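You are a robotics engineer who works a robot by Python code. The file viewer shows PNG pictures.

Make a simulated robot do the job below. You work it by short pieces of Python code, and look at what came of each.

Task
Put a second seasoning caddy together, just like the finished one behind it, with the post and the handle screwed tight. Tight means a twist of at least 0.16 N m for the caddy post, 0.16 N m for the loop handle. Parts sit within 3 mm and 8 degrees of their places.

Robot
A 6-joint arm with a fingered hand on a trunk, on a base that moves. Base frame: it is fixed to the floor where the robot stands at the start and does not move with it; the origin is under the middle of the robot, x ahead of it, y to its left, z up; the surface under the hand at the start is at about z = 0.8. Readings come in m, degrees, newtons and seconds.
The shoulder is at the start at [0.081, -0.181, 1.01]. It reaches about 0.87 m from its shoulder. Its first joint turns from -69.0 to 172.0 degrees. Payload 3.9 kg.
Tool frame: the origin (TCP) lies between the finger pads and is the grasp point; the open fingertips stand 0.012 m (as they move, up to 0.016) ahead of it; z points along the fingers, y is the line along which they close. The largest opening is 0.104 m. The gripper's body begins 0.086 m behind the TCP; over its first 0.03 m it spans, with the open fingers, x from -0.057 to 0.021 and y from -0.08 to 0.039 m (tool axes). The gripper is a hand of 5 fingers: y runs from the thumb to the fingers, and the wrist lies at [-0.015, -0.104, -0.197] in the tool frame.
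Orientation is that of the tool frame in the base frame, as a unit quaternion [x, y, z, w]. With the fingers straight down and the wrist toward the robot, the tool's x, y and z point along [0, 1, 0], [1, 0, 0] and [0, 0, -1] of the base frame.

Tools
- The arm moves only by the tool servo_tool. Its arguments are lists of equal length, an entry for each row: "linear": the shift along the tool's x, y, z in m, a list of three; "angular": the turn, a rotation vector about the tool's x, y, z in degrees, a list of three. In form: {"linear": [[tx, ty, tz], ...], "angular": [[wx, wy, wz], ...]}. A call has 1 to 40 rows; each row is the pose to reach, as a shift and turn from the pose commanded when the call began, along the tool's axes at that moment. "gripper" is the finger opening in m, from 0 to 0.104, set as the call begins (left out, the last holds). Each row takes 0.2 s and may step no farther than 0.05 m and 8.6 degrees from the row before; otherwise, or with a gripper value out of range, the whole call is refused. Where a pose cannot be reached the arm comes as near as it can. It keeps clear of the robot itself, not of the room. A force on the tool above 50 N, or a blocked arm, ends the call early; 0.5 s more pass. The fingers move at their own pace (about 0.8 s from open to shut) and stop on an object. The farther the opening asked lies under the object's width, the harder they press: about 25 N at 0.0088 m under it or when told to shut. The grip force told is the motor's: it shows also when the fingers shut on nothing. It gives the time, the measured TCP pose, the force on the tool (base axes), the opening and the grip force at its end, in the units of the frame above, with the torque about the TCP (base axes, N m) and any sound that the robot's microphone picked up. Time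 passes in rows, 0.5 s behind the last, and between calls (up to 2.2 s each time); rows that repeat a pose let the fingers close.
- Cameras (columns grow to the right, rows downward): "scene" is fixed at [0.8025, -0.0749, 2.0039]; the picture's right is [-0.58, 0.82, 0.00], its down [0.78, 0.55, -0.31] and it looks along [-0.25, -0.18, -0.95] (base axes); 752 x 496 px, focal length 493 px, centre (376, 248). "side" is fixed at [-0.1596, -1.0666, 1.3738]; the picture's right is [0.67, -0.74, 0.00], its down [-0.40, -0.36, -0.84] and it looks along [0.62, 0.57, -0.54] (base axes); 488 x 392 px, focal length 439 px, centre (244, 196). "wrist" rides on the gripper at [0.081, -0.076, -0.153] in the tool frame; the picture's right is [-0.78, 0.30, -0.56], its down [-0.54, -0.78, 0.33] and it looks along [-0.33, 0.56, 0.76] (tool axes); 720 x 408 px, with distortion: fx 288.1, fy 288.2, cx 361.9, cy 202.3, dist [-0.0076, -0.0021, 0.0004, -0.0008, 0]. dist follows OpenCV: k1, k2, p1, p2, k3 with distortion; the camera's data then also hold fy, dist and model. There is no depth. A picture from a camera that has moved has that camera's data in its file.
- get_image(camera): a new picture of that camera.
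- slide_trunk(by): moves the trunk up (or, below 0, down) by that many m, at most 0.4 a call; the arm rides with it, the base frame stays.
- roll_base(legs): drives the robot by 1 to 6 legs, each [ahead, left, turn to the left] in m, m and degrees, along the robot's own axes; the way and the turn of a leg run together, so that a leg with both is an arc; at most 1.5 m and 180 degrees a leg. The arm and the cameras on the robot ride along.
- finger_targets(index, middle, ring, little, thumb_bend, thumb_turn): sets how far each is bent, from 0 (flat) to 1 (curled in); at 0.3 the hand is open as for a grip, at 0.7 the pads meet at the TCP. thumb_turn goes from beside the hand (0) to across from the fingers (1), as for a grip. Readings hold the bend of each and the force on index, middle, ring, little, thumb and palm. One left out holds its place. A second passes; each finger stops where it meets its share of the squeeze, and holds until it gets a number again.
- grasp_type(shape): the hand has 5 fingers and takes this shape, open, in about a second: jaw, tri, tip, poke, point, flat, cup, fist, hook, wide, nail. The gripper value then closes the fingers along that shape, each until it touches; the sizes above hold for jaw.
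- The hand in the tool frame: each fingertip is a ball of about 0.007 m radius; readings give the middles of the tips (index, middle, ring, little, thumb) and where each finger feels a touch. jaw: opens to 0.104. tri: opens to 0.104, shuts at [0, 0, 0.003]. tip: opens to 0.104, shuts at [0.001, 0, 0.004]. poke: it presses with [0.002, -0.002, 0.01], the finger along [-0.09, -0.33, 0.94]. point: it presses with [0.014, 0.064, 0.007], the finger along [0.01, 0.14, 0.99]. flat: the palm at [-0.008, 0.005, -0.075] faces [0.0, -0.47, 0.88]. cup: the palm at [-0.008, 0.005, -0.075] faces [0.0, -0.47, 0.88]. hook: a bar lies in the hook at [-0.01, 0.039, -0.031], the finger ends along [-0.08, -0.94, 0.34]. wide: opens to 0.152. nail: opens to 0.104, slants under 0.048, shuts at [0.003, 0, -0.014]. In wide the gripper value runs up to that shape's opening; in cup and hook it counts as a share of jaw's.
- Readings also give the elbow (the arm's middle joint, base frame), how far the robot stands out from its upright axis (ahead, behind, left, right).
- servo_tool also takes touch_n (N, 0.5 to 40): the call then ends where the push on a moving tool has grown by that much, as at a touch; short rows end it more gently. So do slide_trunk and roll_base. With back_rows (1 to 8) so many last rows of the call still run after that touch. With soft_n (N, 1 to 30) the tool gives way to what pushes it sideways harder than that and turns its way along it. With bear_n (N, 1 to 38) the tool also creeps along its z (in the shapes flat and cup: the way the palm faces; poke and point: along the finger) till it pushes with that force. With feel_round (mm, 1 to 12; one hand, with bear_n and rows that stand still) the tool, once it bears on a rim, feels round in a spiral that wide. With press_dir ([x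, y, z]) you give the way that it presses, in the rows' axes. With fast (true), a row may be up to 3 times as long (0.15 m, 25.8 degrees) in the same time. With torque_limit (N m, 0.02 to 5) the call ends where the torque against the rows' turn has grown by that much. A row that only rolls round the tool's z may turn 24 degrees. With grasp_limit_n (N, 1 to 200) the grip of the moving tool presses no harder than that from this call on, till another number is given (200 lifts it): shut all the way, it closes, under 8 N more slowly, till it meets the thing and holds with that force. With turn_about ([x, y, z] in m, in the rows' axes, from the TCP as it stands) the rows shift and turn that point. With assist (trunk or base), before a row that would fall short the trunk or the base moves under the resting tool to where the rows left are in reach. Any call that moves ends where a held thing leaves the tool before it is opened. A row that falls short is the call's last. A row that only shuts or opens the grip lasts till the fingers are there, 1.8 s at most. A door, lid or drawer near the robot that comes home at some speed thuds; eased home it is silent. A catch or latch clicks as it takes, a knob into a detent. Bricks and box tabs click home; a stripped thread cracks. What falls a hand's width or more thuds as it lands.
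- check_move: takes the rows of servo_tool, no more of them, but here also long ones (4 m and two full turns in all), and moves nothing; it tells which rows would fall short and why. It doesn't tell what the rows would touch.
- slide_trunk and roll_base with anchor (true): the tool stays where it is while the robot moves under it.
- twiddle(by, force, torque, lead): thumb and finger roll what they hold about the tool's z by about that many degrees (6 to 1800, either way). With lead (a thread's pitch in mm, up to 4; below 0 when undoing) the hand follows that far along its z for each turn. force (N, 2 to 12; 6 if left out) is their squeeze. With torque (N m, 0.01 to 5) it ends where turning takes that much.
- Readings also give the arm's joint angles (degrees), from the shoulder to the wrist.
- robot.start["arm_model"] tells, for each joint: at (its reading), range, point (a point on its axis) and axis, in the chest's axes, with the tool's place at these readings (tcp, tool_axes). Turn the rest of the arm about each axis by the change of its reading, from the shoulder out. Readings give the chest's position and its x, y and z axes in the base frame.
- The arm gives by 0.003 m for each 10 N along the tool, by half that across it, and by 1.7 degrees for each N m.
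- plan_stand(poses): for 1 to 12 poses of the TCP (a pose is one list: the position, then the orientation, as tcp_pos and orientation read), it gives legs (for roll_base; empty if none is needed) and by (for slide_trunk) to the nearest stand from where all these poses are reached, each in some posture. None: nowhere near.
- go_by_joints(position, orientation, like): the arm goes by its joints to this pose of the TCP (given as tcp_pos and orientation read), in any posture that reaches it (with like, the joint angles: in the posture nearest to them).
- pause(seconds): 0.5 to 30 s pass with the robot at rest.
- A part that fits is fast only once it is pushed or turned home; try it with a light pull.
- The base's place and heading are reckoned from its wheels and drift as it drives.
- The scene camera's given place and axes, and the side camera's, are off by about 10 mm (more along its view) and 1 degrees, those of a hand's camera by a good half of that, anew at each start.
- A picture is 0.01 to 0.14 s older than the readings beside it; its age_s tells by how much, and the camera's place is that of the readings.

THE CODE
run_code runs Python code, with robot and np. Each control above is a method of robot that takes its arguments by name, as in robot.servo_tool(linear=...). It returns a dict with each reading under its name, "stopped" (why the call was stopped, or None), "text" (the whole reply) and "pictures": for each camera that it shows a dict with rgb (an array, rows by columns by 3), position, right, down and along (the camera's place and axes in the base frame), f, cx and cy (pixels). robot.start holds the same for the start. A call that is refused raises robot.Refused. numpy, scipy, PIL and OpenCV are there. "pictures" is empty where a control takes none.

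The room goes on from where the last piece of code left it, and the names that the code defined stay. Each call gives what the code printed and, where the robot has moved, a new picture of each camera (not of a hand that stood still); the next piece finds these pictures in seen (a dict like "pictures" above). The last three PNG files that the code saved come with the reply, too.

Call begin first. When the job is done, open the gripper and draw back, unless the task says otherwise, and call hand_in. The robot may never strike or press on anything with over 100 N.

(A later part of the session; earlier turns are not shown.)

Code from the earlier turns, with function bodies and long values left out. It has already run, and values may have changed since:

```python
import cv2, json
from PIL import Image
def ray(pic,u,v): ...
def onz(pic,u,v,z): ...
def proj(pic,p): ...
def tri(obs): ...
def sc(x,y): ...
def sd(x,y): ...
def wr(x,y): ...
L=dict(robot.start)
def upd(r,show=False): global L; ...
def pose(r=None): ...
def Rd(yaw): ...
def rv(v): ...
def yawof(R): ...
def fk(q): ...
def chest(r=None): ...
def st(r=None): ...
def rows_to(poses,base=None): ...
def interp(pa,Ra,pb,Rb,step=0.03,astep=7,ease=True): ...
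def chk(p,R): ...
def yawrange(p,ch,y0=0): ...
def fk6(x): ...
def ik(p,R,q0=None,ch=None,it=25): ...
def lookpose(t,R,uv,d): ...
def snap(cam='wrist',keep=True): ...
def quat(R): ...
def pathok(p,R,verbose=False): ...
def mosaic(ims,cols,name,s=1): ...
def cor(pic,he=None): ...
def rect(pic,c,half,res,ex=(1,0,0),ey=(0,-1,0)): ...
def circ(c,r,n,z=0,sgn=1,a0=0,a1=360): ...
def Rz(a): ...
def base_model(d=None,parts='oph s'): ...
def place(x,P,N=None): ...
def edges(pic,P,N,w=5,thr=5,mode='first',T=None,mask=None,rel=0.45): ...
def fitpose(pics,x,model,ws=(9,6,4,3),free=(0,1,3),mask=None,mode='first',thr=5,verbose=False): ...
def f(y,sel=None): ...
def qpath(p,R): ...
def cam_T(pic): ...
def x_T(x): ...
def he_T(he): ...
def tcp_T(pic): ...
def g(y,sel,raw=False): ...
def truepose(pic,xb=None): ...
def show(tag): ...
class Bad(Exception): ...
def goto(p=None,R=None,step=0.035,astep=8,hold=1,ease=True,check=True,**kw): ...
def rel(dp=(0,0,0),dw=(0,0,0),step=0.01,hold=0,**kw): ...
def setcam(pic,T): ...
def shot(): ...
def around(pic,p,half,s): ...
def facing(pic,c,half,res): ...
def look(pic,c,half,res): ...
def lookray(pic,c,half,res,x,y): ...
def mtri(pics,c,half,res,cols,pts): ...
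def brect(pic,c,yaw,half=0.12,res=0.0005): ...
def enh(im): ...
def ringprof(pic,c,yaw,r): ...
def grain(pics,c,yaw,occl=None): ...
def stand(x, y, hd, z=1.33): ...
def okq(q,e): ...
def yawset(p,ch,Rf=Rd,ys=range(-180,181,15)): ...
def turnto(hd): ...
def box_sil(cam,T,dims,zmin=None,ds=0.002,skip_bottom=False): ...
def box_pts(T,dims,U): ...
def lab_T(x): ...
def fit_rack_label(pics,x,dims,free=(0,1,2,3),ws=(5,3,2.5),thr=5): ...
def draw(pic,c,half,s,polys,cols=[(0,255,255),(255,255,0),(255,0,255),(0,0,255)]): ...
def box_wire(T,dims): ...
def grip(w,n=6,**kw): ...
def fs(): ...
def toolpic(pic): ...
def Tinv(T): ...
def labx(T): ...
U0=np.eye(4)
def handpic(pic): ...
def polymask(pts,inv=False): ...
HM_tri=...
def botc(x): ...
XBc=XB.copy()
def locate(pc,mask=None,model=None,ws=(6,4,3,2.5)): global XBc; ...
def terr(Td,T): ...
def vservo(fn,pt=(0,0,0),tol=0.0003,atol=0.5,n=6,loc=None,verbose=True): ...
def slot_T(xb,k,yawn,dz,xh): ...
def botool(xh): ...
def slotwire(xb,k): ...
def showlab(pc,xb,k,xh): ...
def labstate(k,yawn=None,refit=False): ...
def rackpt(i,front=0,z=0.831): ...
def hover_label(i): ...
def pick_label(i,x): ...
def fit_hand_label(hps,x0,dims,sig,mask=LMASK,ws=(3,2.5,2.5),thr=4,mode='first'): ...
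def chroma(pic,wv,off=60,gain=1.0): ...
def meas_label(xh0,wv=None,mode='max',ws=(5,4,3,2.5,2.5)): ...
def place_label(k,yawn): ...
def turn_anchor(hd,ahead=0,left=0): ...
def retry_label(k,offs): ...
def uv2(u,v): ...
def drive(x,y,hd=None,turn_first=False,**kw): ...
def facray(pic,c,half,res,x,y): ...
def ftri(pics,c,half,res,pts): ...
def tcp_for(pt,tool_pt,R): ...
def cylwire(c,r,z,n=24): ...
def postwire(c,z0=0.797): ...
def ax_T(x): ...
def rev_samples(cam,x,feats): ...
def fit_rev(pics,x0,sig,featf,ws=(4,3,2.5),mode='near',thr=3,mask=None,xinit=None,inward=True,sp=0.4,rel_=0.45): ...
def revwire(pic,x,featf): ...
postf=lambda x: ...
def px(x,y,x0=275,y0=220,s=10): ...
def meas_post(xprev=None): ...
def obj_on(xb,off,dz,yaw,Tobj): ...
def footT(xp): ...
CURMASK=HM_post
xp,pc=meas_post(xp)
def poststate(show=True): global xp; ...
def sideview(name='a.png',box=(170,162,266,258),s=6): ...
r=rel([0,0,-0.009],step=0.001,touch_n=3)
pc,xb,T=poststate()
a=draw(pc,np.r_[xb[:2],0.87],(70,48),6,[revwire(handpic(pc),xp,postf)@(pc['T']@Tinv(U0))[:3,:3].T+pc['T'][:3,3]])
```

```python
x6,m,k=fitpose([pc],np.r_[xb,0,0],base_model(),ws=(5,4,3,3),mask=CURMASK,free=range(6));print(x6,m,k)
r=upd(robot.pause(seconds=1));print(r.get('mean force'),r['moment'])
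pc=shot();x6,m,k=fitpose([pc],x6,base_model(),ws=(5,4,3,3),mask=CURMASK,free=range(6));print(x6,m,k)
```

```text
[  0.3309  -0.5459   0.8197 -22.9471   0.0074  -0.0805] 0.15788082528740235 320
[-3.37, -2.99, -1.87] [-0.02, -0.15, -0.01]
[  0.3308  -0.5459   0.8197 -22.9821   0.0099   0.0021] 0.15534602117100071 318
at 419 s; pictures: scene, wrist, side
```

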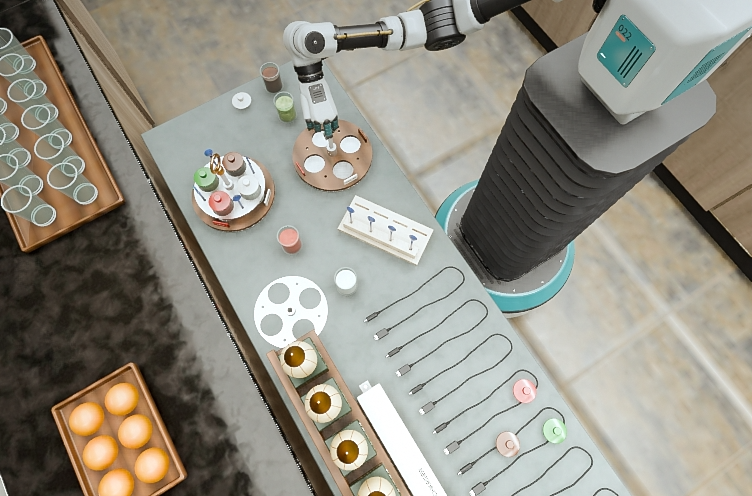

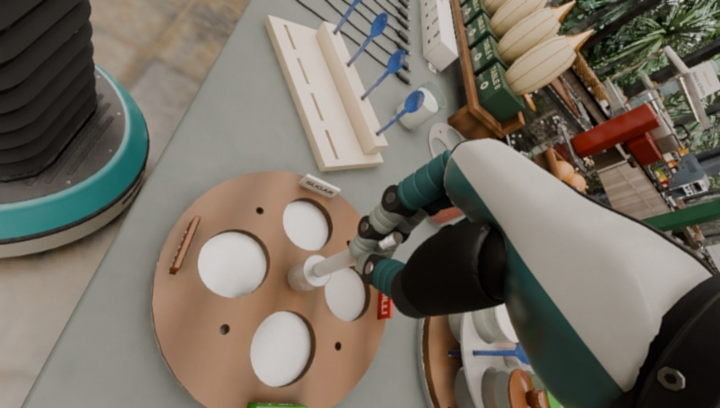

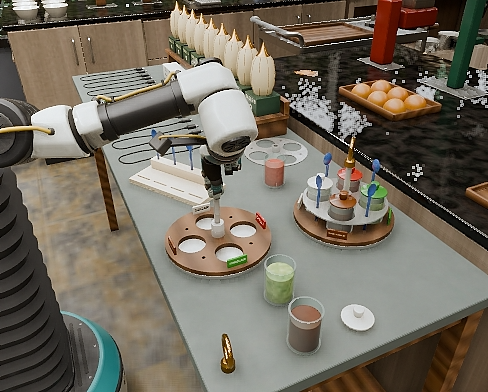

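```python
grip(0.0,n=4,grasp_limit_n=6);fs()
grip(0.022,n=6);fs();grip(0.036,n=3)
pc=shot();xb,m,k=locate(pc,CURMASK);print(xb,m,k)
def post_on_base(pics,xb,z0=0.952):
    x,m,k=fit_rev(pics,[xb[0],xb[1],z0,0,0,0.0968,0.127,0.0131],[.0003,.0003,.004,.1,.1,.0003,.0003,.0002],postf,ws=(5,4,3,2.5));return x,m,k
x,m,k=post_on_base([pc],xb);print(x,m,k,'gap mm',(x[2]-x[6]-xb[2])*1000)
a=draw(pc,np.r_[xb[:2],0.88],(70,48),6,[revwire(pc,x,postf)])
Image.fromarray(np.hstack([a,sideview(None)])).save('a.png')
```

```text
w 0.0015 g 6.1 ff [20.1, 16.7, 0.0, 0.0, 4.3, 0.1] tips [[9.1, 0.7, 3.0], [-10.5, 7.5, 4.0], [0.9, -6.1, 2.6]] F [-5.4, -1.8, -1.3] M [-0.03, -0.03, 0.03]
w 0.0231 g 0.2 ff [31.3, 28.0, 0.1, 0.0, 0.0, 0.1] tips [[8.7, 16.1, 4.7], [-10.2, 22.8, 5.6], [0.3, -18.5, 3.0]] F [-5.8, -5.4, 0.2] M [-0.02, 0.1, 0.04]
[  0.3341  -0.5378   0.8197 -23.6738] 0.17333730314930973 329
[ 0.3341 -0.5377  0.9501  0.0713 -0.3378  0.0967  0.127   0.0129] 0.14 74 gap mm 3.4932543087750068
at 425 s; pictures: scene, wrist, side, a.png
```

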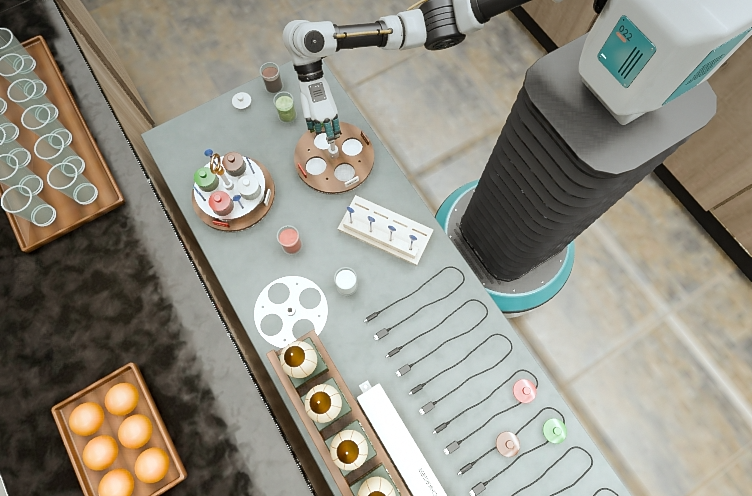

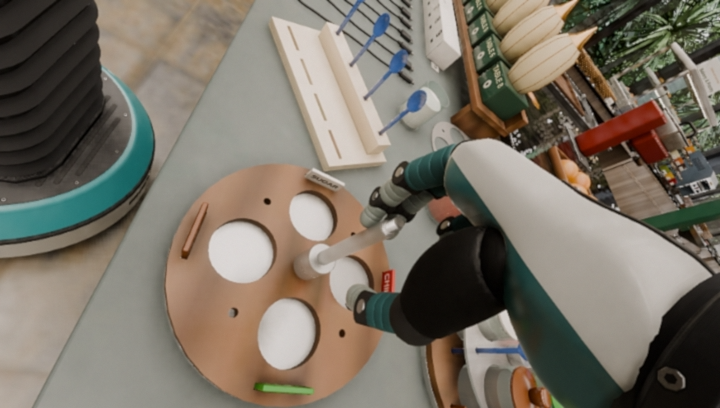

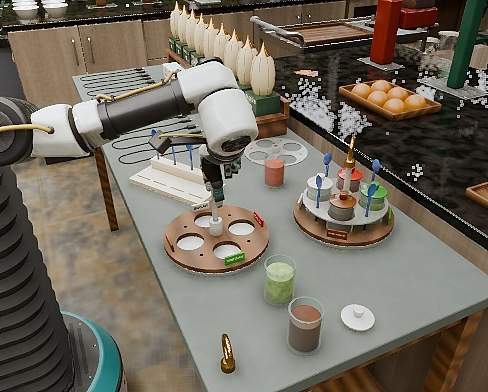

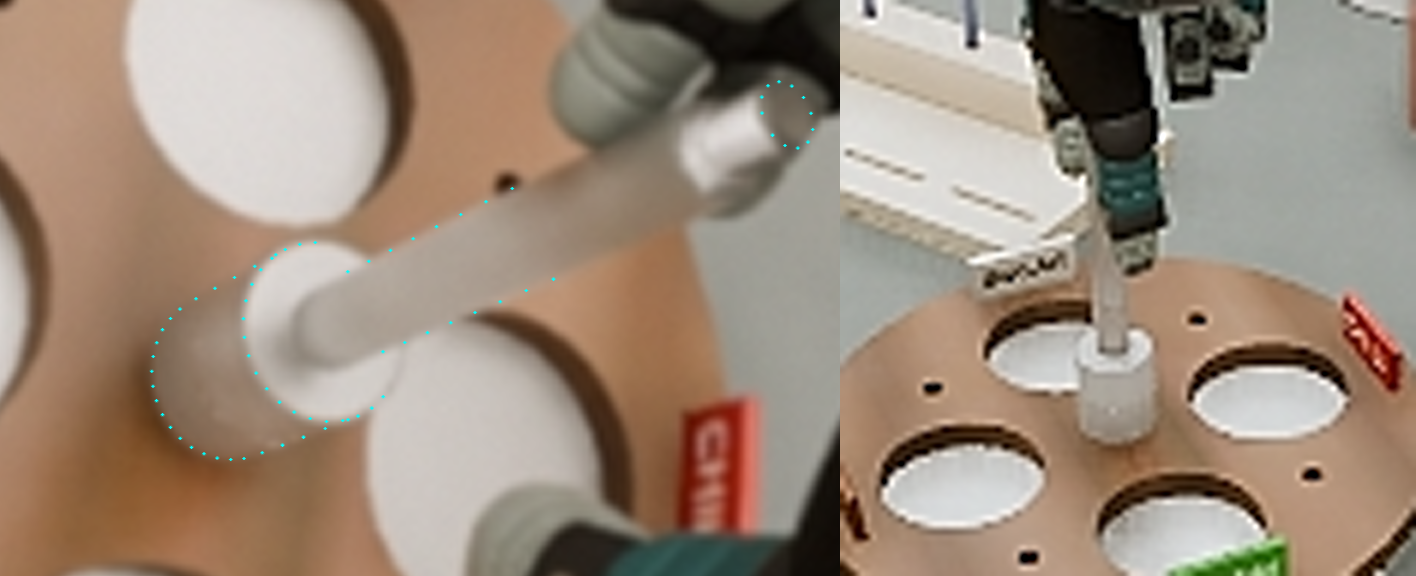

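```python
r=upd(robot.pause(seconds=0.6));fs();print(r.get('mean force'),r.get('touch'))
print((Tinv(pc['T'])@[xb[0],xb[1],0.925,1])*1000)
```

```text
w 0.0381 g 0.0 ff [2.4, 0.0, 0.0, 0.1, 0.1, 0.1] tips [[9.1, 24.8, 4.4], [-8.3, 25.9, 3.9], [-0.3, -27.8, 4.6]] F [-0.8, 2.5, 1.0] M [0.02, 0.02, 0.02]
[-0.29, 2.46, 0.52] [[0.0066, 0.0222, 0.0051], None, None, None, None]
[   0.4407   16.6896    4.435  1000.    ]
at 426 s; pictures: scene, wrist, side
```

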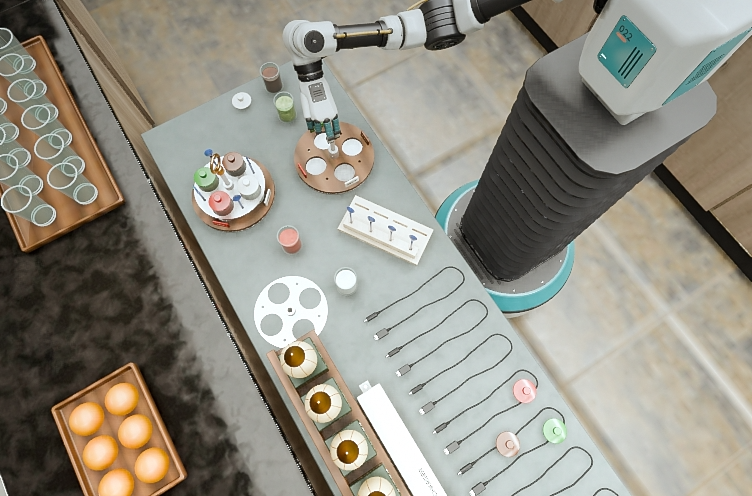

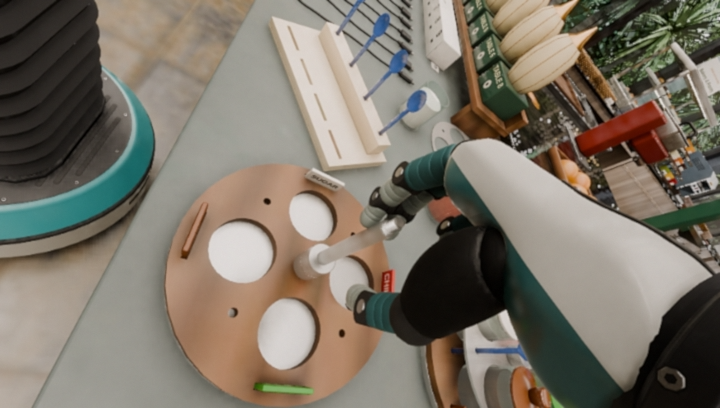

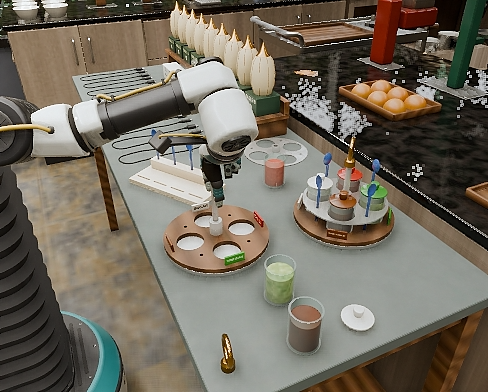

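```python
R=pose()[1];rel(R@[0,0.016,0],step=0.004,hold=1);fs()
rel([0,0,0.06],step=0.012)
goto([xb[0],xb[1],1.01],Rd(10))
upd(robot.grasp_type(shape='tip'));grip(0.032,n=5,grasp_limit_n=200)
goto([xb[0],xb[1],0.972],Rd(10))
HM_open=HM_tri|polymask([(290,250),(365,190),(400,240),(385,335),(340,315),(290,290)]);CURMASK=HM_open
def over_center(z,yaw,off=(0.0007,-0.0005)):
    def fn(xb):
        T=np.eye(4);T[:3,:3]=Rd(yaw);T[:3,3]=np.array([xb[0],xb[1],xb[2]+z])-Rd(yaw)@[off[0],off[1],0];return T
    return fn
pc=shot();xb,m,k=locate(pc,CURMASK)
Td=over_center(0.108,10)(xb);goto(Td[:3,3],Td[:3,:3],step=0.008,touch_n=3)
pc,xb,e=vservo(over_center(0.108,10),tol=0.0006,n=4);fs()
x,m,k=post_on_base([pc],xb);print(x,m,k,'gap mm',(x[2]-x[6]-xb[2])*1000,xb)
```

```text
w 0.0372 g 0.1 ff [0.1, 0.0, 0.0, 0.0, 0.0, 0.0] tips [[9.1, 24.8, 4.4], [-8.5, 25.1, 3.5], [0.1, -25.7, 3.0]] F [0.3, 0.3, 0.1] M [-0.02, 0.02, -0.01]
 err mm [0.89 0.51 1.08] deg [ 0.   -0.39  0.08] fit 0.16 288
 err mm [-0.66 -0.55 -0.27] deg [0.2  0.34 0.18] fit 0.16 287
 err mm [0.47 0.62 0.19] deg [-0.09 -0.37  0.04] fit 0.16 289
 err mm [ 0.27 -0.4  -0.  ] deg [-0.03 -0.38  0.07] fit 0.17 285
w 0.0336 g 0.1 ff [0.0, 0.0, 0.1, 0.1, 0.0, 0.1] tips [[-1.1, 22.8, 3.8], [-8.8, -3.8, -47.4], [0.5, -24.7, 3.2]] F [-0.9, -0.5, 0.1] M [-0.01, -0.01, 0.01]
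[ 0.3334 -0.5387  0.9495 -0.2262 -0.3749  0.0967  0.127   0.013 ] 0.15 74 gap mm 2.862180403681913 [  0.3333  -0.5387   0.8196 -23.6443]
at 440 s; pictures: scene, wrist, side
```

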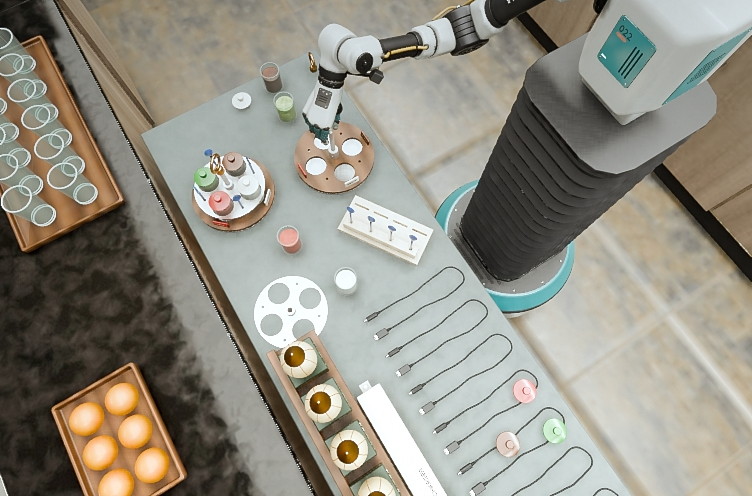

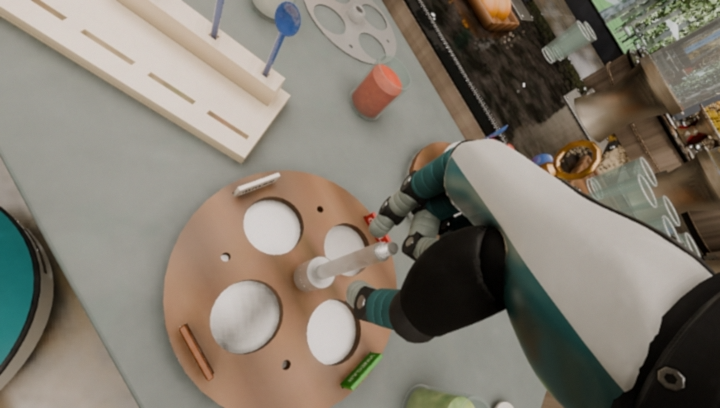

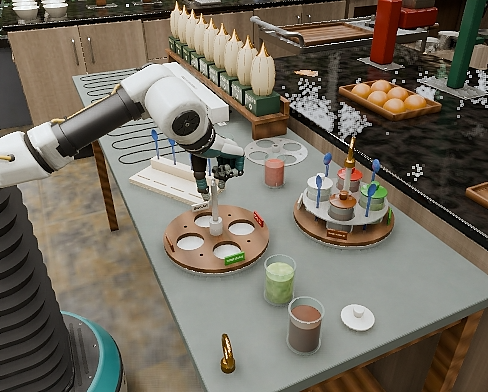

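```python
grip(0.018,n=4)
r=upd(robot.twiddle(by=360,force=6,torque=0.08,lead=1.25));print(r['text'])
pc=shot();xb,m,k=locate(pc,CURMASK);x,m,k=post_on_base([pc],xb);print(x,m,k,'gap mm',(x[2]-x[6]-xb[2])*1000,xb)
```

```text
STOPPED: stopped in row 4: the held thing left the tool; the commanded pose is now the measured one
clock: 473.3
tcp_pos: [0.3361, -0.5368, 0.9272]
orientation: [0.998, 0.057, -0.005, -0.001]
contact_force: [0.2, 1.0, -0.1]
mean force: [-0.01, -0.52, -0.08]
moment: [-0.01, 0.0, 0.02]
gripper_width: 0.0149
grip_force: 0.1
shape: tip
bend: [0.64, 0.93, 0.95, 0.96, 0.65, 1.0]
finger forces: [0.0, 0.1, 0.0, 0.0, 0.0, 0.0]
fingertips: [[0.0019, 0.0142, 0.0047], [-0.0078, -0.0044, -0.0482], [-0.0245, -0.0067, -0.0561], [-0.0358, -0.008, -0.0619], [-0.0006, -0.015, 0.0025]]
joint angles: [22.3, 2.6, 0.0, 84.8, -29.3, -87.5, 55.9]
elbow: [0.067, -0.2712, 1.0319]
trunk travel left (down, up): [-0.432, 0.025]
robot x, y, heading: [-0.0083, -0.0236, -22.8]
stands out: [0.555, 0.306, 0.291, 0.389]
chest position: [-0.0338, -0.0171, 1.3303]
chest axes: [[0.9203, -0.3913, -0.0033], [0.3913, 0.9203, 0.0022], [0.0021, -0.0033, 1.0]]
fingers rolled: 360.0
strokes: 5
[ 0.3336 -0.537   0.9507 -0.0025 -0.04    0.0969  0.127   0.0129] 0.15 74 gap mm 3.75764240989529 [  0.3337  -0.537    0.82   -23.6616]
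at 473 s; pictures: scene, wrist, side
```

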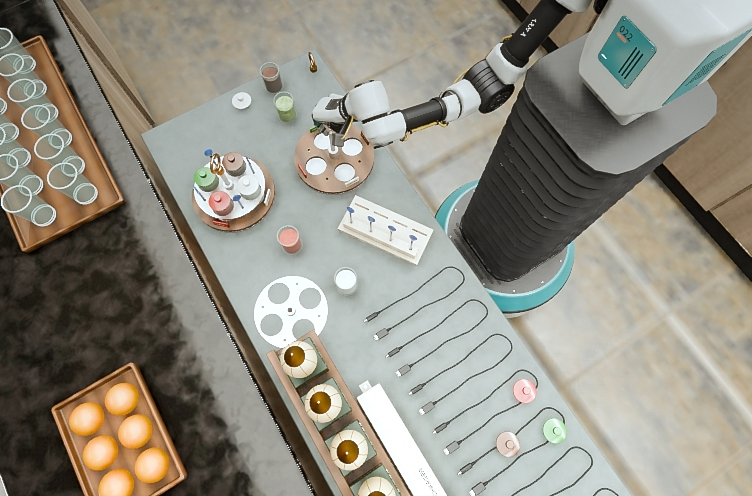

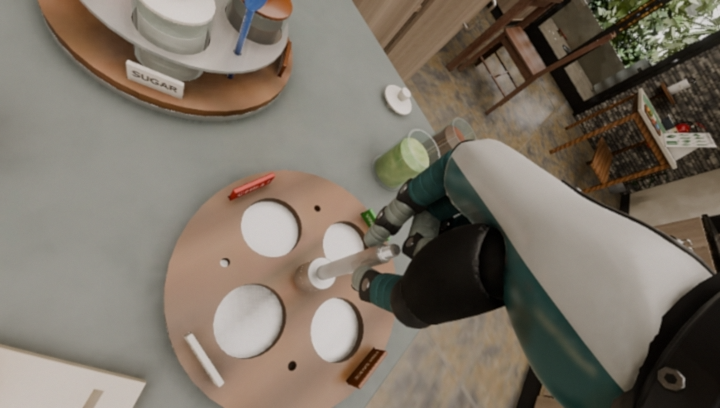

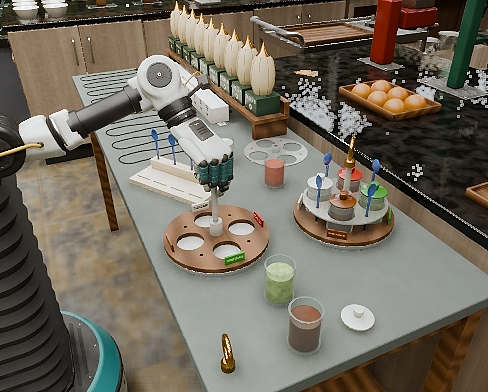

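```python
def basepic(pc,mask=None,model=None):
    """picture whose pose is refit so that the base is at XBc, level"""
    mask=CURMASK if mask is None else mask
    xb,m,k=locate(pc,mask,model);x6,m,k=fitpose([pc],np.r_[xb,0,0],model or base_model(),ws=(2.5,2.5),mask=mask,free=range(6))
    return setcam(pc,Tinv(x_T(x6))@cam_T(pc)),xb
postf2=lambda x:[('arc',.0036,0,20,340,16),('arc',x[7],-x[5],-110,110,24),('arc',x[7],-x[6],-75,75,16)]
def gap(n=2):
    out=[]
    for i in range(n):
        pc=shot();bp,xb=basepic(pc)
        x,m,k=fit_rev([bp],[0,0,0.130,0,0,0.0968,0.127,0.013],[1e-5,1e-5,.005,.001,.001,1e-5,1e-5,.0002],postf2,ws=(5,4,3,2.5));out.append((x[2]-0.127)*1000)
    print('gap mm',np.round(out,2),'m',m,'base',xb);return pc,xb
pc,xb=gap()
grip(0.026,n=3)
def stroke(deg,rate=12,**kw):
    n=int(np.ceil(abs(deg)/rate));return upd(robot.servo_tool(linear=[[0,0,0]]*n,angular=[[0,0,deg*(i+1)/n] for i in range(n)],**kw))
Td=over_center(0.108,50)(xb);goto(Td[:3,3],Td[:3,:3])
pc,xb,e=vservo(over_center(0.108,50),tol=0.0006,n=3);pc,xb=gap()
grip(0.0,n=7,grasp_limit_n=12);fs();print(L.get('touch'))
r=stroke(60,bear_n=3,torque_limit=0.12);print(r['text']);pc,xb=gap()
```

```text
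gap mm [2.38 2.45] m 0.35 base [  0.3337  -0.537    0.8199 -23.6708]
 err mm [1.73 0.43 1.19] deg [-0.14  0.31  0.19] fit 0.15 276
 err mm [-0.43 -0.11 -0.5 ] deg [-0.08  0.26  0.24] fit 0.14 276
gap mm [2.3  2.25] m 0.31 base [  0.3337  -0.5382   0.8189 -23.668 ]
w 0.0065 g 12.0 ff [10.2, 0.1, 0.0, 0.1, 10.7, 0.0] tips [[2.0, 10.1, 3.9], [-8.6, -3.4, -57.9], [0.7, -11.0, 2.6]] F [0.6, -1.6, 0.5] M [0.0, -0.02, -0.04]
[[0.0024, 0.0059, 0.0039], None, None, None, [-0.0003, -0.0058, 0.0026]]
clock: 484.4
tcp_pos: [0.3345, -0.5375, 0.9267]
orientation: [0.766, 0.643, 0.003, 0.003]
contact_force: [-0.9, -1.3, 3.6]
moment: [0.02, 0.02, 0.07]
gripper_width: 0.0071
grip_force: 12.2
shape: tip
bend: [0.68, 1.0, 1.0, 1.0, 0.67, 1.0]
finger forces: [12.1, 0.1, 0.1, 0.0, 13.6, 0.1]
fingertips: [[0.0009, 0.009, 0.004], [-0.0086, -0.0034, -0.0579], [-0.0259, -0.0028, -0.0653], [-0.0376, -0.0052, -0.07], [-0.001, -0.0111, 0.004]]
touch: [[0.0001, 0.0047, 0.0041], -, -, -, [0.0002, -0.006, 0.0032]]
joint angles: [15.0, 24.2, 0.0, 97.3, 31.4, -74.4, -9.5]
elbow: [-0.023, -0.3619, 1.0448]
joints allow a turn about the tool's z of: [170.0, -100.0]
trunk travel left (down, up): [-0.432, 0.025]
robot x, y, heading: [-0.0084, -0.0236, -22.8]
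stands out: [0.56, 0.306, 0.291, 0.417]
chest position: [-0.0353, -0.0174, 1.3287]
chest axes: [[0.9202, -0.3914, -0.0024], [0.3914, 0.9202, 0.0028], [0.0011, -0.0036, 1.0]]
gap mm [2.   1.95] m 0.21 base [  0.3331  -0.5381   0.8194 -23.6541]
at 484 s; pictures: scene, wrist, side
```

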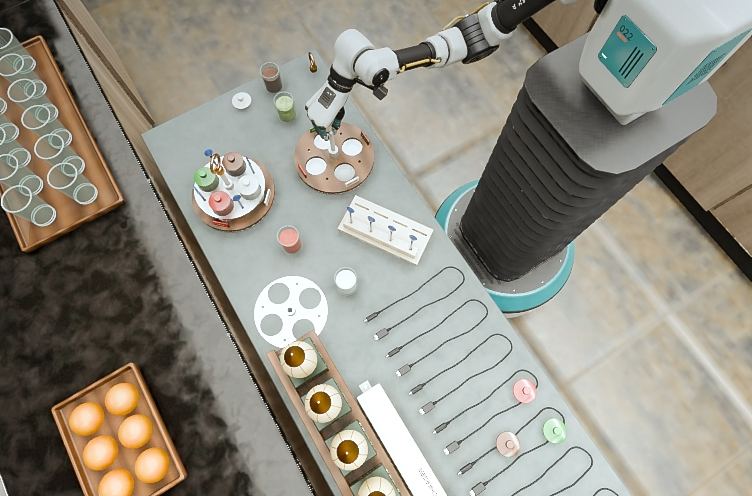

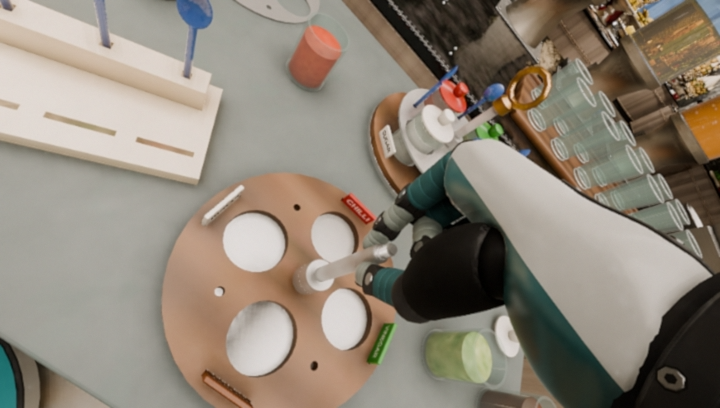

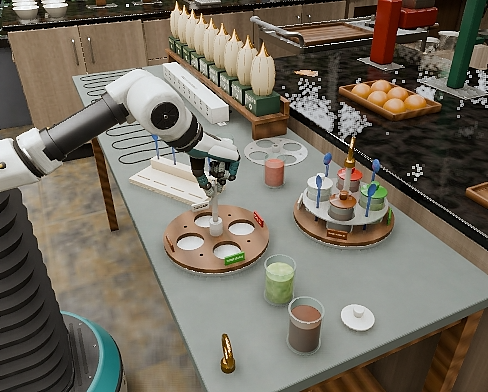

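```python
def mom(n=6):
    Ms=[];Fs=[]
    for i in range(n):r=upd(robot.pause(seconds=0.5));Ms.append(r['moment']);Fs.append(r.get('mean force',r['contact_force']))
    return np.mean(Ms,0),np.mean(Fs,0)
r=stroke(72,bear_n=3,torque_limit=0.12);st();print(mom(4));pc,xb=gap(1)
def regrip(yaw=50,z=0.108,force=12):
    grip(0.026,n=4)
    Td=over_center(z,yaw)(XBc);goto(Td[:3,3],Td[:3,:3])
    pc,xb,e=vservo(over_center(z,yaw),tol=0.0008,n=3,verbose=False);pc,xb=gap(1)
    grip(0.0,n=7,grasp_limit_n=force);fs()
for i in range(2):
    regrip()
    r=stroke(132,bear_n=3,torque_limit=0.12);st();fs();print(mom(4));pc,xb=gap(1)
    if r['stopped']:break
```

```text
p [ 0.3339 -0.5385  0.927 ] yaw -82.0 z [ 0.002 -0.006 -1.   ] F [-4.2, 0.7, 5.0] M [0.02, 0.0, 0.01] w 0.0072 g 11.7 q [21.3, 3.1, 0.0, 86.2, -28.3, -86.2, 54.9]
(array([0.0025, 0.0125, 0.02  ]), array([-3.37  ,  1.01  ,  3.3675]))
gap mm [1.83] m 0.39 base [  0.3329  -0.538    0.8206 -23.6244]
gap mm [1.84] m 0.18 base [  0.3337  -0.5383   0.82   -23.5919]
w 0.0054 g 11.9 ff [12.0, 0.0, 0.1, 0.0, 10.0, 0.0] tips [[0.9, 9.9, 4.0], [-7.5, -3.2, -58.1], [0.7, -10.7, 3.0]] F [2.6, 0.7, -0.3] M [0.01, 0.01, 0.0]
p [ 0.3335 -0.5394  0.9262] yaw -81.9 z [ 0.004 -0.006 -1.   ] F [-1.1, 2.0, 3.4] M [0.03, -0.02, 0.04] w 0.0055 g 12.6 q [21.2, 3.3, 0.0, 86.2, -27.9, -86.1, 54.8]
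w 0.0055 g 12.6 ff [10.8, 0.0, 0.0, 0.0, 13.6, 0.0] tips [[0.9, 8.9, 4.2], [-8.7, -2.1, -57.8], [-1.0, -12.6, 2.6]] F [-1.1, 2.0, 3.4] M [0.03, -0.02, 0.04]
(array([ 0.02  , -0.0025,  0.0275]), array([-0.955 ,  1.88  ,  3.2975]))
gap mm [1.34] m 0.31 base [  0.3329  -0.5374   0.8199 -23.7655]
gap mm [1.37] m 0.21 base [  0.3351  -0.538    0.82   -23.6318]
w 0.0047 g 11.9 ff [12.1, 0.1, 0.0, 0.0, 10.8, 0.1] tips [[1.3, 9.8, 4.0], [-7.8, -2.2, -57.8], [-0.4, -11.1, 3.1]] F [0.2, 0.6, -2.2] M [0.0, -0.02, 0.03]
p [ 0.3334 -0.539   0.9268] yaw -82.3 z [ 0.002 -0.004 -1.   ] F [-3.4, 2.6, 3.0] M [0.02, 0.0, 0.03] w 0.0044 g 11.5 q [21.4, 3.2, 0.0, 85.9, -28.2, -86.2, 55.1]
w 0.0044 g 11.5 ff [10.5, 0.1, 0.0, 0.0, 13.7, 0.0] tips [[1.9, 8.6, 4.5], [-7.8, -2.2, -57.8], [-0.8, -11.6, 2.9]] F [-3.4, 2.6, 3.0] M [0.02, 0.0, 0.03]
(array([0.005 , 0.0275, 0.02  ]), array([-3.8225,  2.0825,  3.1   ]))
gap mm [0.79] m 0.29 base [  0.3331  -0.5378   0.8198 -23.7276]
at 519 s; pictures: scene, wrist, side
```

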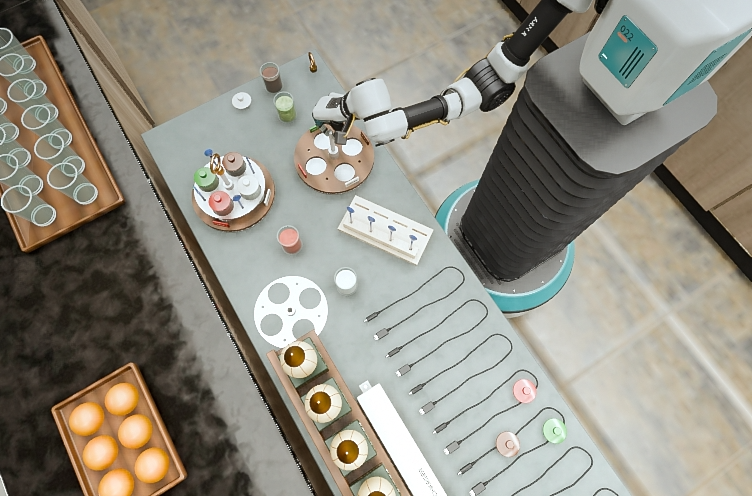

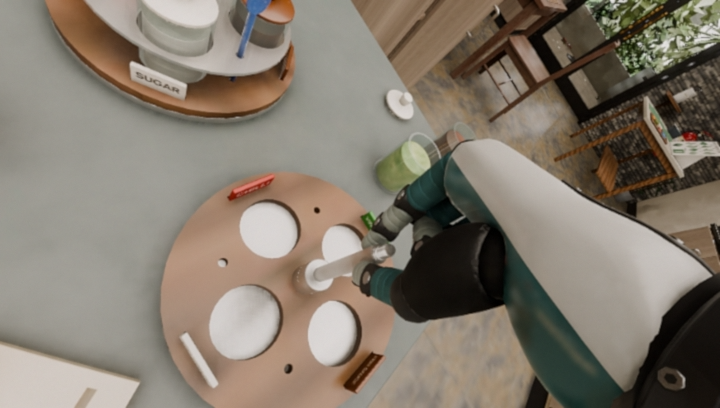

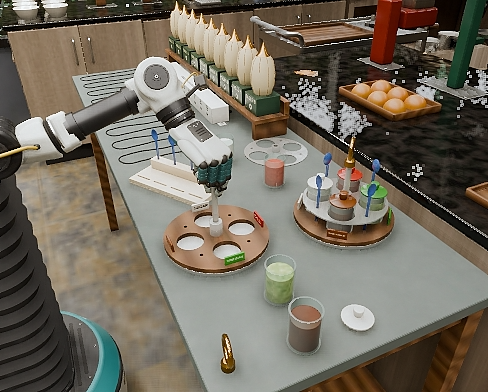

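```python
for i in range(4):
    regrip(force=20)
    r=stroke(132,rate=8,bear_n=4,torque_limit=0.12);st();fs();print(mom(4));pc,xb=gap(1)
    if r['stopped']:break
```

```text
gap mm [0.97] m 0.26 base [  0.3343  -0.5385   0.8192 -23.5881]
w 0.0062 g 19.8 ff [19.2, 0.1, 0.0, 0.1, 18.7, 0.0] tips [[1.4, 10.4, 4.2], [-7.7, -1.8, -58.3], [-0.6, -11.3, 2.5]] F [-1.1, 1.8, -0.6] M [0.0, 0.04, 0.0]
p [ 0.3346 -0.5387  0.9261] yaw -82.1 z [ 0.    -0.004 -1.   ] F [-1.7, 0.8, 3.6] M [0.04, -0.01, -0.01] w 0.0054 g 19.6 q [21.5, 3.0, 0.0, 85.6, -28.5, -86.2, 55.1]
w 0.0054 g 19.6 ff [18.6, 0.0, 0.1, 0.0, 20.2, 0.0] tips [[0.8, 9.5, 4.1], [-7.7, -1.8, -58.3], [0.9, -11.3, 2.8]] F [-1.7, 0.8, 3.6] M [0.04, -0.01, -0.01]
(array([-0.0025,  0.0025,  0.035 ]), array([-2.1025,  1.3   ,  3.8075]))
gap mm [0.5] m 0.22 base [  0.3342  -0.5377   0.8194 -23.6376]
gap mm [0.53] m 0.25 base [  0.3341  -0.539    0.8193 -23.6876]
w 0.0042 g 20.0 ff [20.3, 0.0, 0.0, 0.0, 18.5, 0.0] tips [[1.2, 9.0, 4.1], [-8.1, -3.7, -58.6], [-0.1, -11.4, 2.6]] F [1.2, 1.9, -0.2] M [0.07, -0.04, 0.05]
p [ 0.334  -0.5383  0.926 ] yaw -81.6 z [ 0.005 -0.01  -1.   ] F [-1.5, 2.4, 5.4] M [0.01, 0.03, 0.0] w 0.0048 g 19.9 q [21.2, 3.2, 0.0, 86.0, -28.3, -85.7, 54.8]
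w 0.0048 g 19.9 ff [18.9, 0.0, 0.0, 0.0, 21.3, 0.1] tips [[0.9, 7.5, 4.4], [-8.9, -1.6, -58.0], [0.2, -12.2, 3.0]] F [-1.5, 2.4, 5.4] M [0.01, 0.03, 0.0]
(array([-0.0075, -0.0375,  0.0325]), array([-0.7325,  2.0475,  5.4275]))
gap mm [0.22] m 0.23 base [  0.3331  -0.5366   0.8197 -23.6313]
gap mm [0.19] m 0.24 base [  0.334   -0.5391   0.8196 -23.6494]
w 0.0077 g 20.2 ff [17.9, 0.0, 0.1, 0.0, 17.3, 0.0] tips [[0.4, 8.9, 4.0], [-8.8, -3.3, -59.3], [-0.1, -10.8, 2.2]] F [1.2, -0.5, 0.0] M [0.02, 0.02, -0.03]
p [ 0.3342 -0.5382  0.9252] yaw -81.5 z [-0.002 -0.004 -1.   ] F [-3.4, 0.7, 4.5] M [-0.02, -0.01, 0.05] w 0.0086 g 20.1 q [21.3, 3.2, 0.0, 85.9, -28.2, -86.0, 54.6]
w 0.0086 g 20.1 ff [19.4, 0.1, 0.0, 0.0, 20.1, 0.0] tips [[1.0, 8.6, 3.2], [-8.8, -3.3, -59.3], [0.4, -10.5, 1.4]] F [-3.4, 0.7, 4.5] M [-0.02, -0.01, 0.05]
(array([ 0.0125, -0.015 ,  0.04  ]), array([-3.0575, -0.155 ,  4.13  ]))
gap mm [-0.48] m 0.23 base [  0.3339  -0.5372   0.8194 -23.6578]
gap mm [-0.49] m 0.28 base [  0.3337  -0.5379   0.8195 -23.6598]
w 0.0068 g 20.0 ff [17.9, 0.1, 0.0, 0.0, 18.9, 0.0] tips [[1.5, 10.1, 3.8], [-8.2, -2.9, -55.8], [-0.7, -10.3, 3.0]] F [0.6, -3.6, 1.1] M [-0.03, 0.0, 0.0]
p [ 0.3321 -0.5377  0.928 ] yaw -82.1 z [-0.005 -0.008 -1.   ] F [-6.5, 2.0, 4.7] M [0.0, -0.01, 0.06] w 0.007 g 19.9 q [21.4, 2.9, 0.0, 85.9, -28.8, -86.5, 54.7]
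w 0.007 g 19.9 ff [17.8, 0.0, 0.1, 0.1, 21.0, 0.1] tips [[1.2, 10.5, 3.1], [-8.3, -2.1, -57.8], [-0.7, -10.3, 3.0]] F [-6.5, 2.0, 4.7] M [0.0, -0.01, 0.06]
(array([0.0125, 0.005 , 0.0425]), array([-6.265,  1.06 ,  3.45 ]))
gap mm [-0.83] m 0.23 base [  0.3336  -0.538    0.8201 -23.6549]
at 586 s; pictures: scene, wrist, side
```

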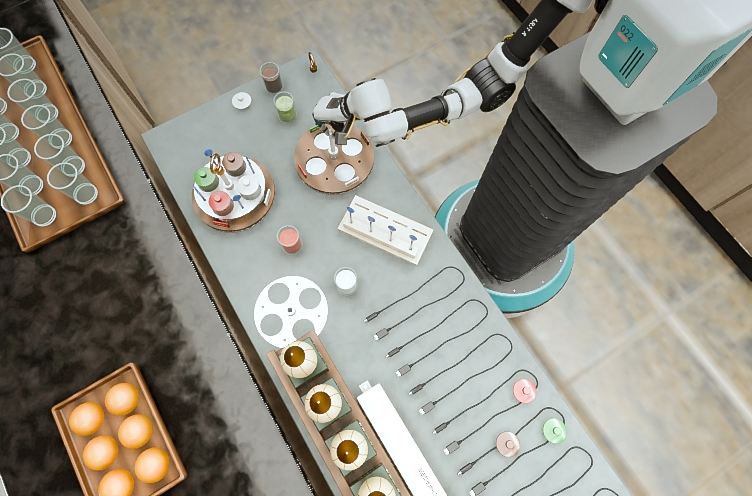

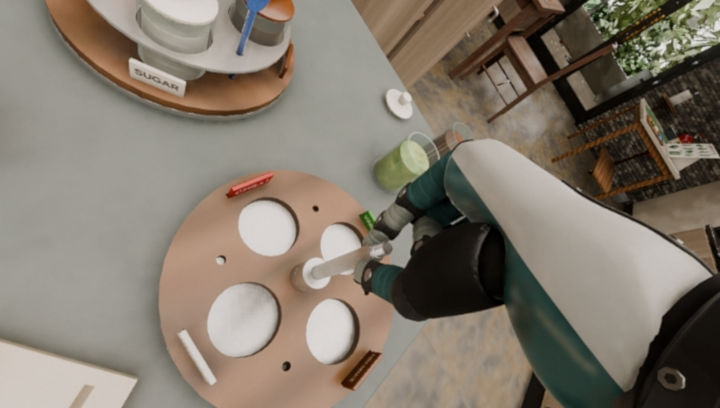

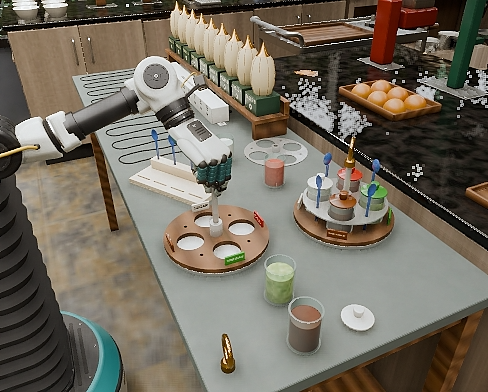

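```python
for i in range(4):
    regrip(force=20,z=0.107)
    r=stroke(132,rate=8,bear_n=4,torque_limit=0.12);print('yaw %.0f'%yawof(pose()[1]),L['moment']);print(mom(4));pc,xb=gap(1)
    if r['stopped']:print(r['text']);break
```

```text
OFF by [ 0.0041  0.0008 -0.0018] 0.4 deg
gap mm [-0.79] m 0.26 base [  0.334   -0.5381   0.8194 -23.6098]
w 0.0068 g 20.4 ff [17.6, 0.0, 0.0, 0.1, 17.9, 0.0] tips [[1.0, 9.3, 3.7], [-8.5, -2.6, -56.9], [-0.2, -10.0, 2.6]] F [0.1, 0.0, 0.3] M [0.04, -0.03, -0.04]
yaw -82 [-0.01, 0.03, 0.07]
(array([0.0325, 0.0175, 0.085 ]), array([-3.9025,  2.1375,  4.1775]))
gap mm [-1.32] m 0.24 base [  0.3333  -0.5374   0.8196 -23.6716]
gap mm [-1.11] m 0.33 base [  0.3343  -0.5389   0.82   -23.5828]
w 0.0094 g 10.4 ff [8.4, 0.0, 0.0, 0.0, 8.8, 0.0] tips [[1.0, 10.2, 4.4], [-8.3, -1.6, -58.8], [-1.1, -12.1, 2.0]] F [-1.1, 0.0, 0.2] M [0.02, 0.03, 0.08]
yaw -82 [0.0, 0.01, -0.02]
(array([-0.0025,  0.0075, -0.03  ]), array([-2.745 , -4.46  , -0.4925]))
gap mm [-1.18] m 0.24 base [  0.3429  -0.534    0.8198 -23.7705]
gap mm [-1.18] m 0.3 base [  0.3431  -0.5337   0.8203 -23.6866]
w 0.007 g 20.0 ff [17.9, 0.1, 0.1, 0.0, 16.8, 0.0] tips [[1.7, 9.4, 3.5], [-7.5, -3.9, -59.1], [0.2, -10.1, 2.1]] F [1.8, -1.2, 0.1] M [0.0, -0.07, -0.06]
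yaw -82 [-0.04, -0.24, 0.1]
(array([-0.055 , -0.2375,  0.1075]), array([-8.125 , -4.8875,  3.0225]))
gap mm [-0.32] m 0.17 base [  0.3433  -0.5244   0.8193 -26.1435]
OFF by [ 0.0058  0.0022 -0.0029] 1.4 deg
gap mm [-1.39] m 0.27 base [  0.3435  -0.525    0.82   -26.1516]
w 0.0057 g 20.0 ff [20.6, 0.0, 0.1, 0.0, 17.9, 0.0] tips [[1.2, 8.7, 3.4], [-8.4, -2.8, -58.6], [0.3, -10.5, 1.7]] F [0.4, 2.8, 0.2] M [0.03, -0.02, -0.02]
yaw -82 [-0.11, -0.27, 0.07]
(array([-0.1025, -0.3025,  0.0675]), array([-4.7525, -8.83  ,  2.565 ]))
gap mm [-0.63] m 0.22 base [  0.3428  -0.5207   0.8197 -27.2937]
at 656 s; pictures: scene, wrist, side
```

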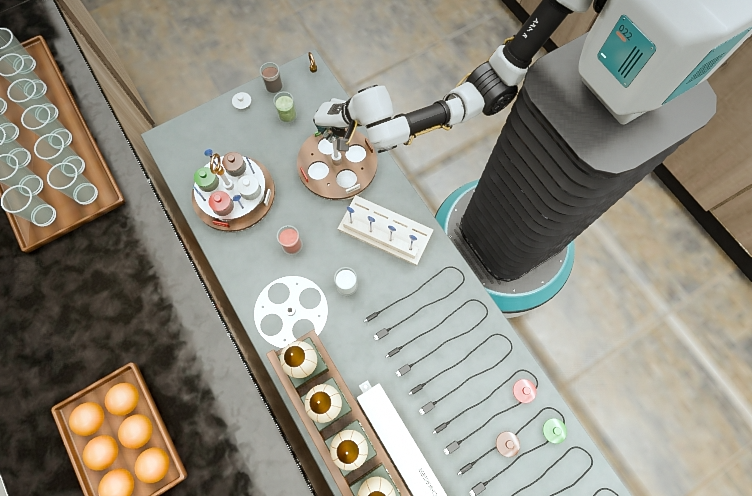

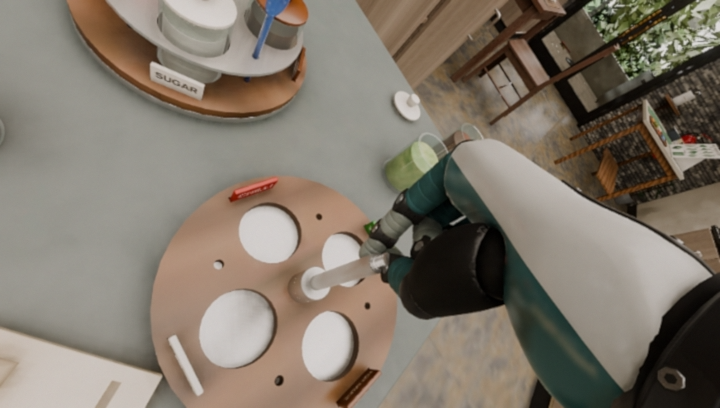

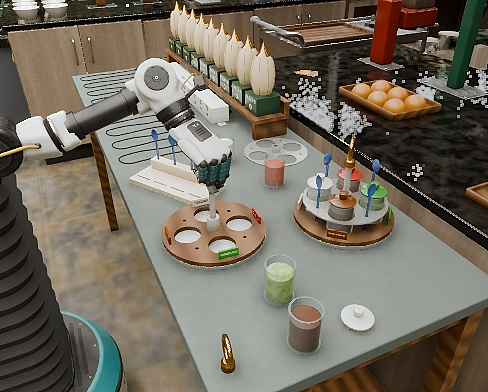

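```python
grip(0.036,n=6);fs();print(mom(2))
pc=shot();xb,m,k=locate(pc,CURMASK);print(xb,(Tinv(pc['T'])@[xb[0],xb[1],0.925,1])*1000)
p,R=pose();rel(np.r_[xb[:2]-p[:2],0],step=0.004,touch_n=4);rel([0,0,0.06],step=0.012)
goto([0.36,-0.55,1.01],Rd(0))
pc=shot();xb,m,k=locate(pc,HM_tri);print(xb,m,k)
s0=robot.start['pictures']['scene']['rgb'];s1=snap('scene')['rgb']
mosaic([s0[100:290,270:450],s1[100:290,270:450]],2,'a.png',4)
```

```text
w 0.0357 g 0.0 ff [0.0, 0.0, 0.0, 0.1, 0.1, 0.1] tips [[-0.7, 25.8, 3.9], [-7.8, -4.1, -46.7], [0.1, -26.4, 3.9]] F [-0.2, -0.7, -0.9] M [0.01, 0.02, 0.01]
(array([0.   , 0.005, 0.01 ]), array([-0.03 , -0.095, -0.005]))
[  0.3424  -0.5202   0.8196 -27.3411] [   4.5684  -13.1833   -3.4091 1000.    ]
STOPPED: stopped in row 4: the force on the tool changed by as much as was asked; the commanded pose now lies on the row's line, as far along as the tool got
[  0.3421  -0.5201   0.8202 -27.2334] 0.20429721252012198 408
at 667 s; pictures: scene, wrist, side, a.png
```

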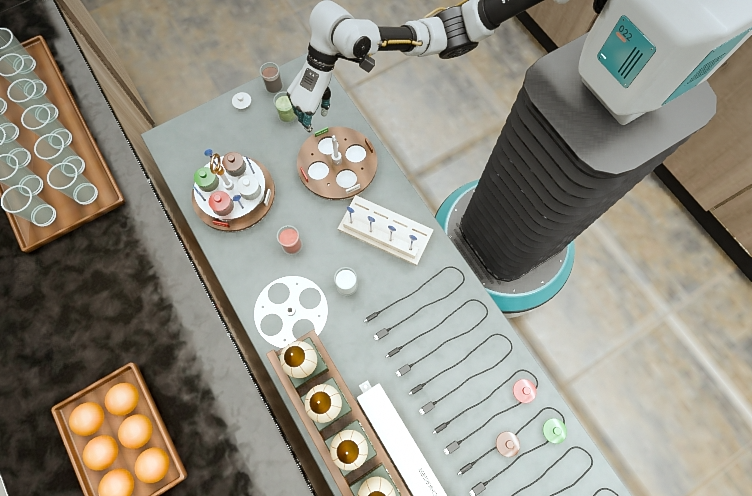

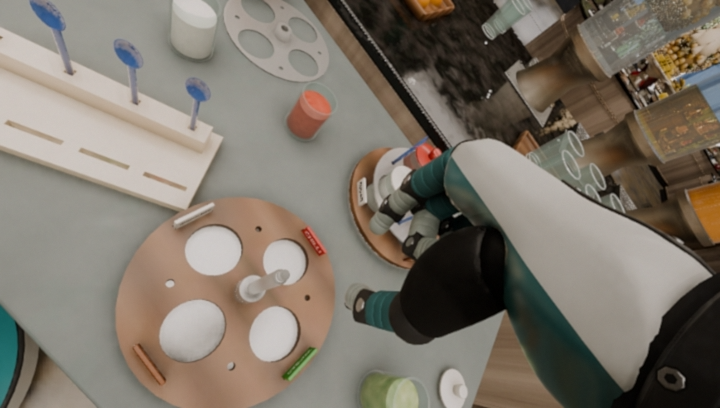

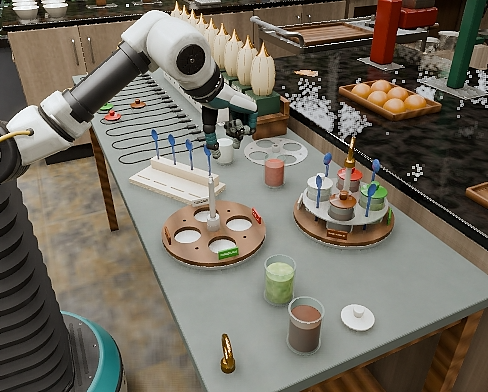

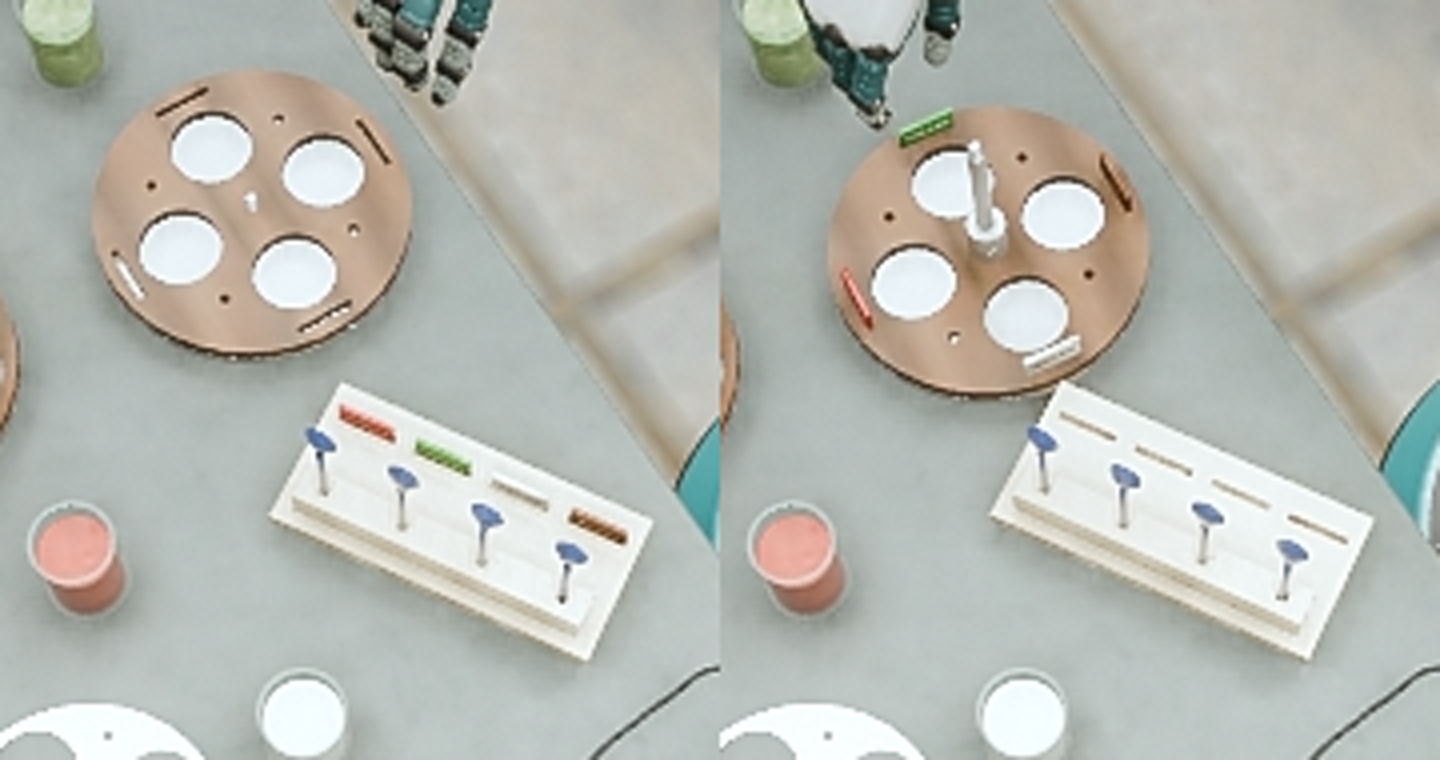

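```python
upd(robot.grasp_type(shape='tri'));grip(0.05,n=5,grasp_limit_n=200)
Rt=lambda y:Rd(y)@rv([0,30,0])
print(yawset([0.335,-0.535,0.841],chest(),Rt))
def collar_T(xb,yaw,z=0.0205):
    T=np.eye(4);T[:3,:3]=Rt(yaw);T[:3,3]=np.array([xb[0],xb[1],xb[2]+z])-Rt(yaw)@[-0.0003,0.0005,0.0035];return T
for y in (0,-20,-40,-60):
    T=collar_T(XBc,y);print(y,ik(T[:3,3],T[:3,:3]))
```

```text
-135..0 
0 (array([ 31.4904,  26.602 ,   0.    ,  52.663 ,  67.8949, -75.4128, -35.9056]), np.float64(0.020600363929876745))
-20 (array([ 16.496 ,  27.6625,   0.    ,  74.1147,  61.6904, -60.4454,  -9.0574]), np.float64(0.11825914195892347))
-40 (array([  7.5058,  23.9748,   0.    ,  85.6885,  41.1553, -50.0014,  19.5099]), np.float64(0.00018123351492437253))
-60 (array([  3.5824,  16.4898,   0.    ,  89.6723,  13.2868, -46.9715,  48.2639]), np.float64(0.10036014350390998))
at 670 s; pictures: scene, wrist, side
```

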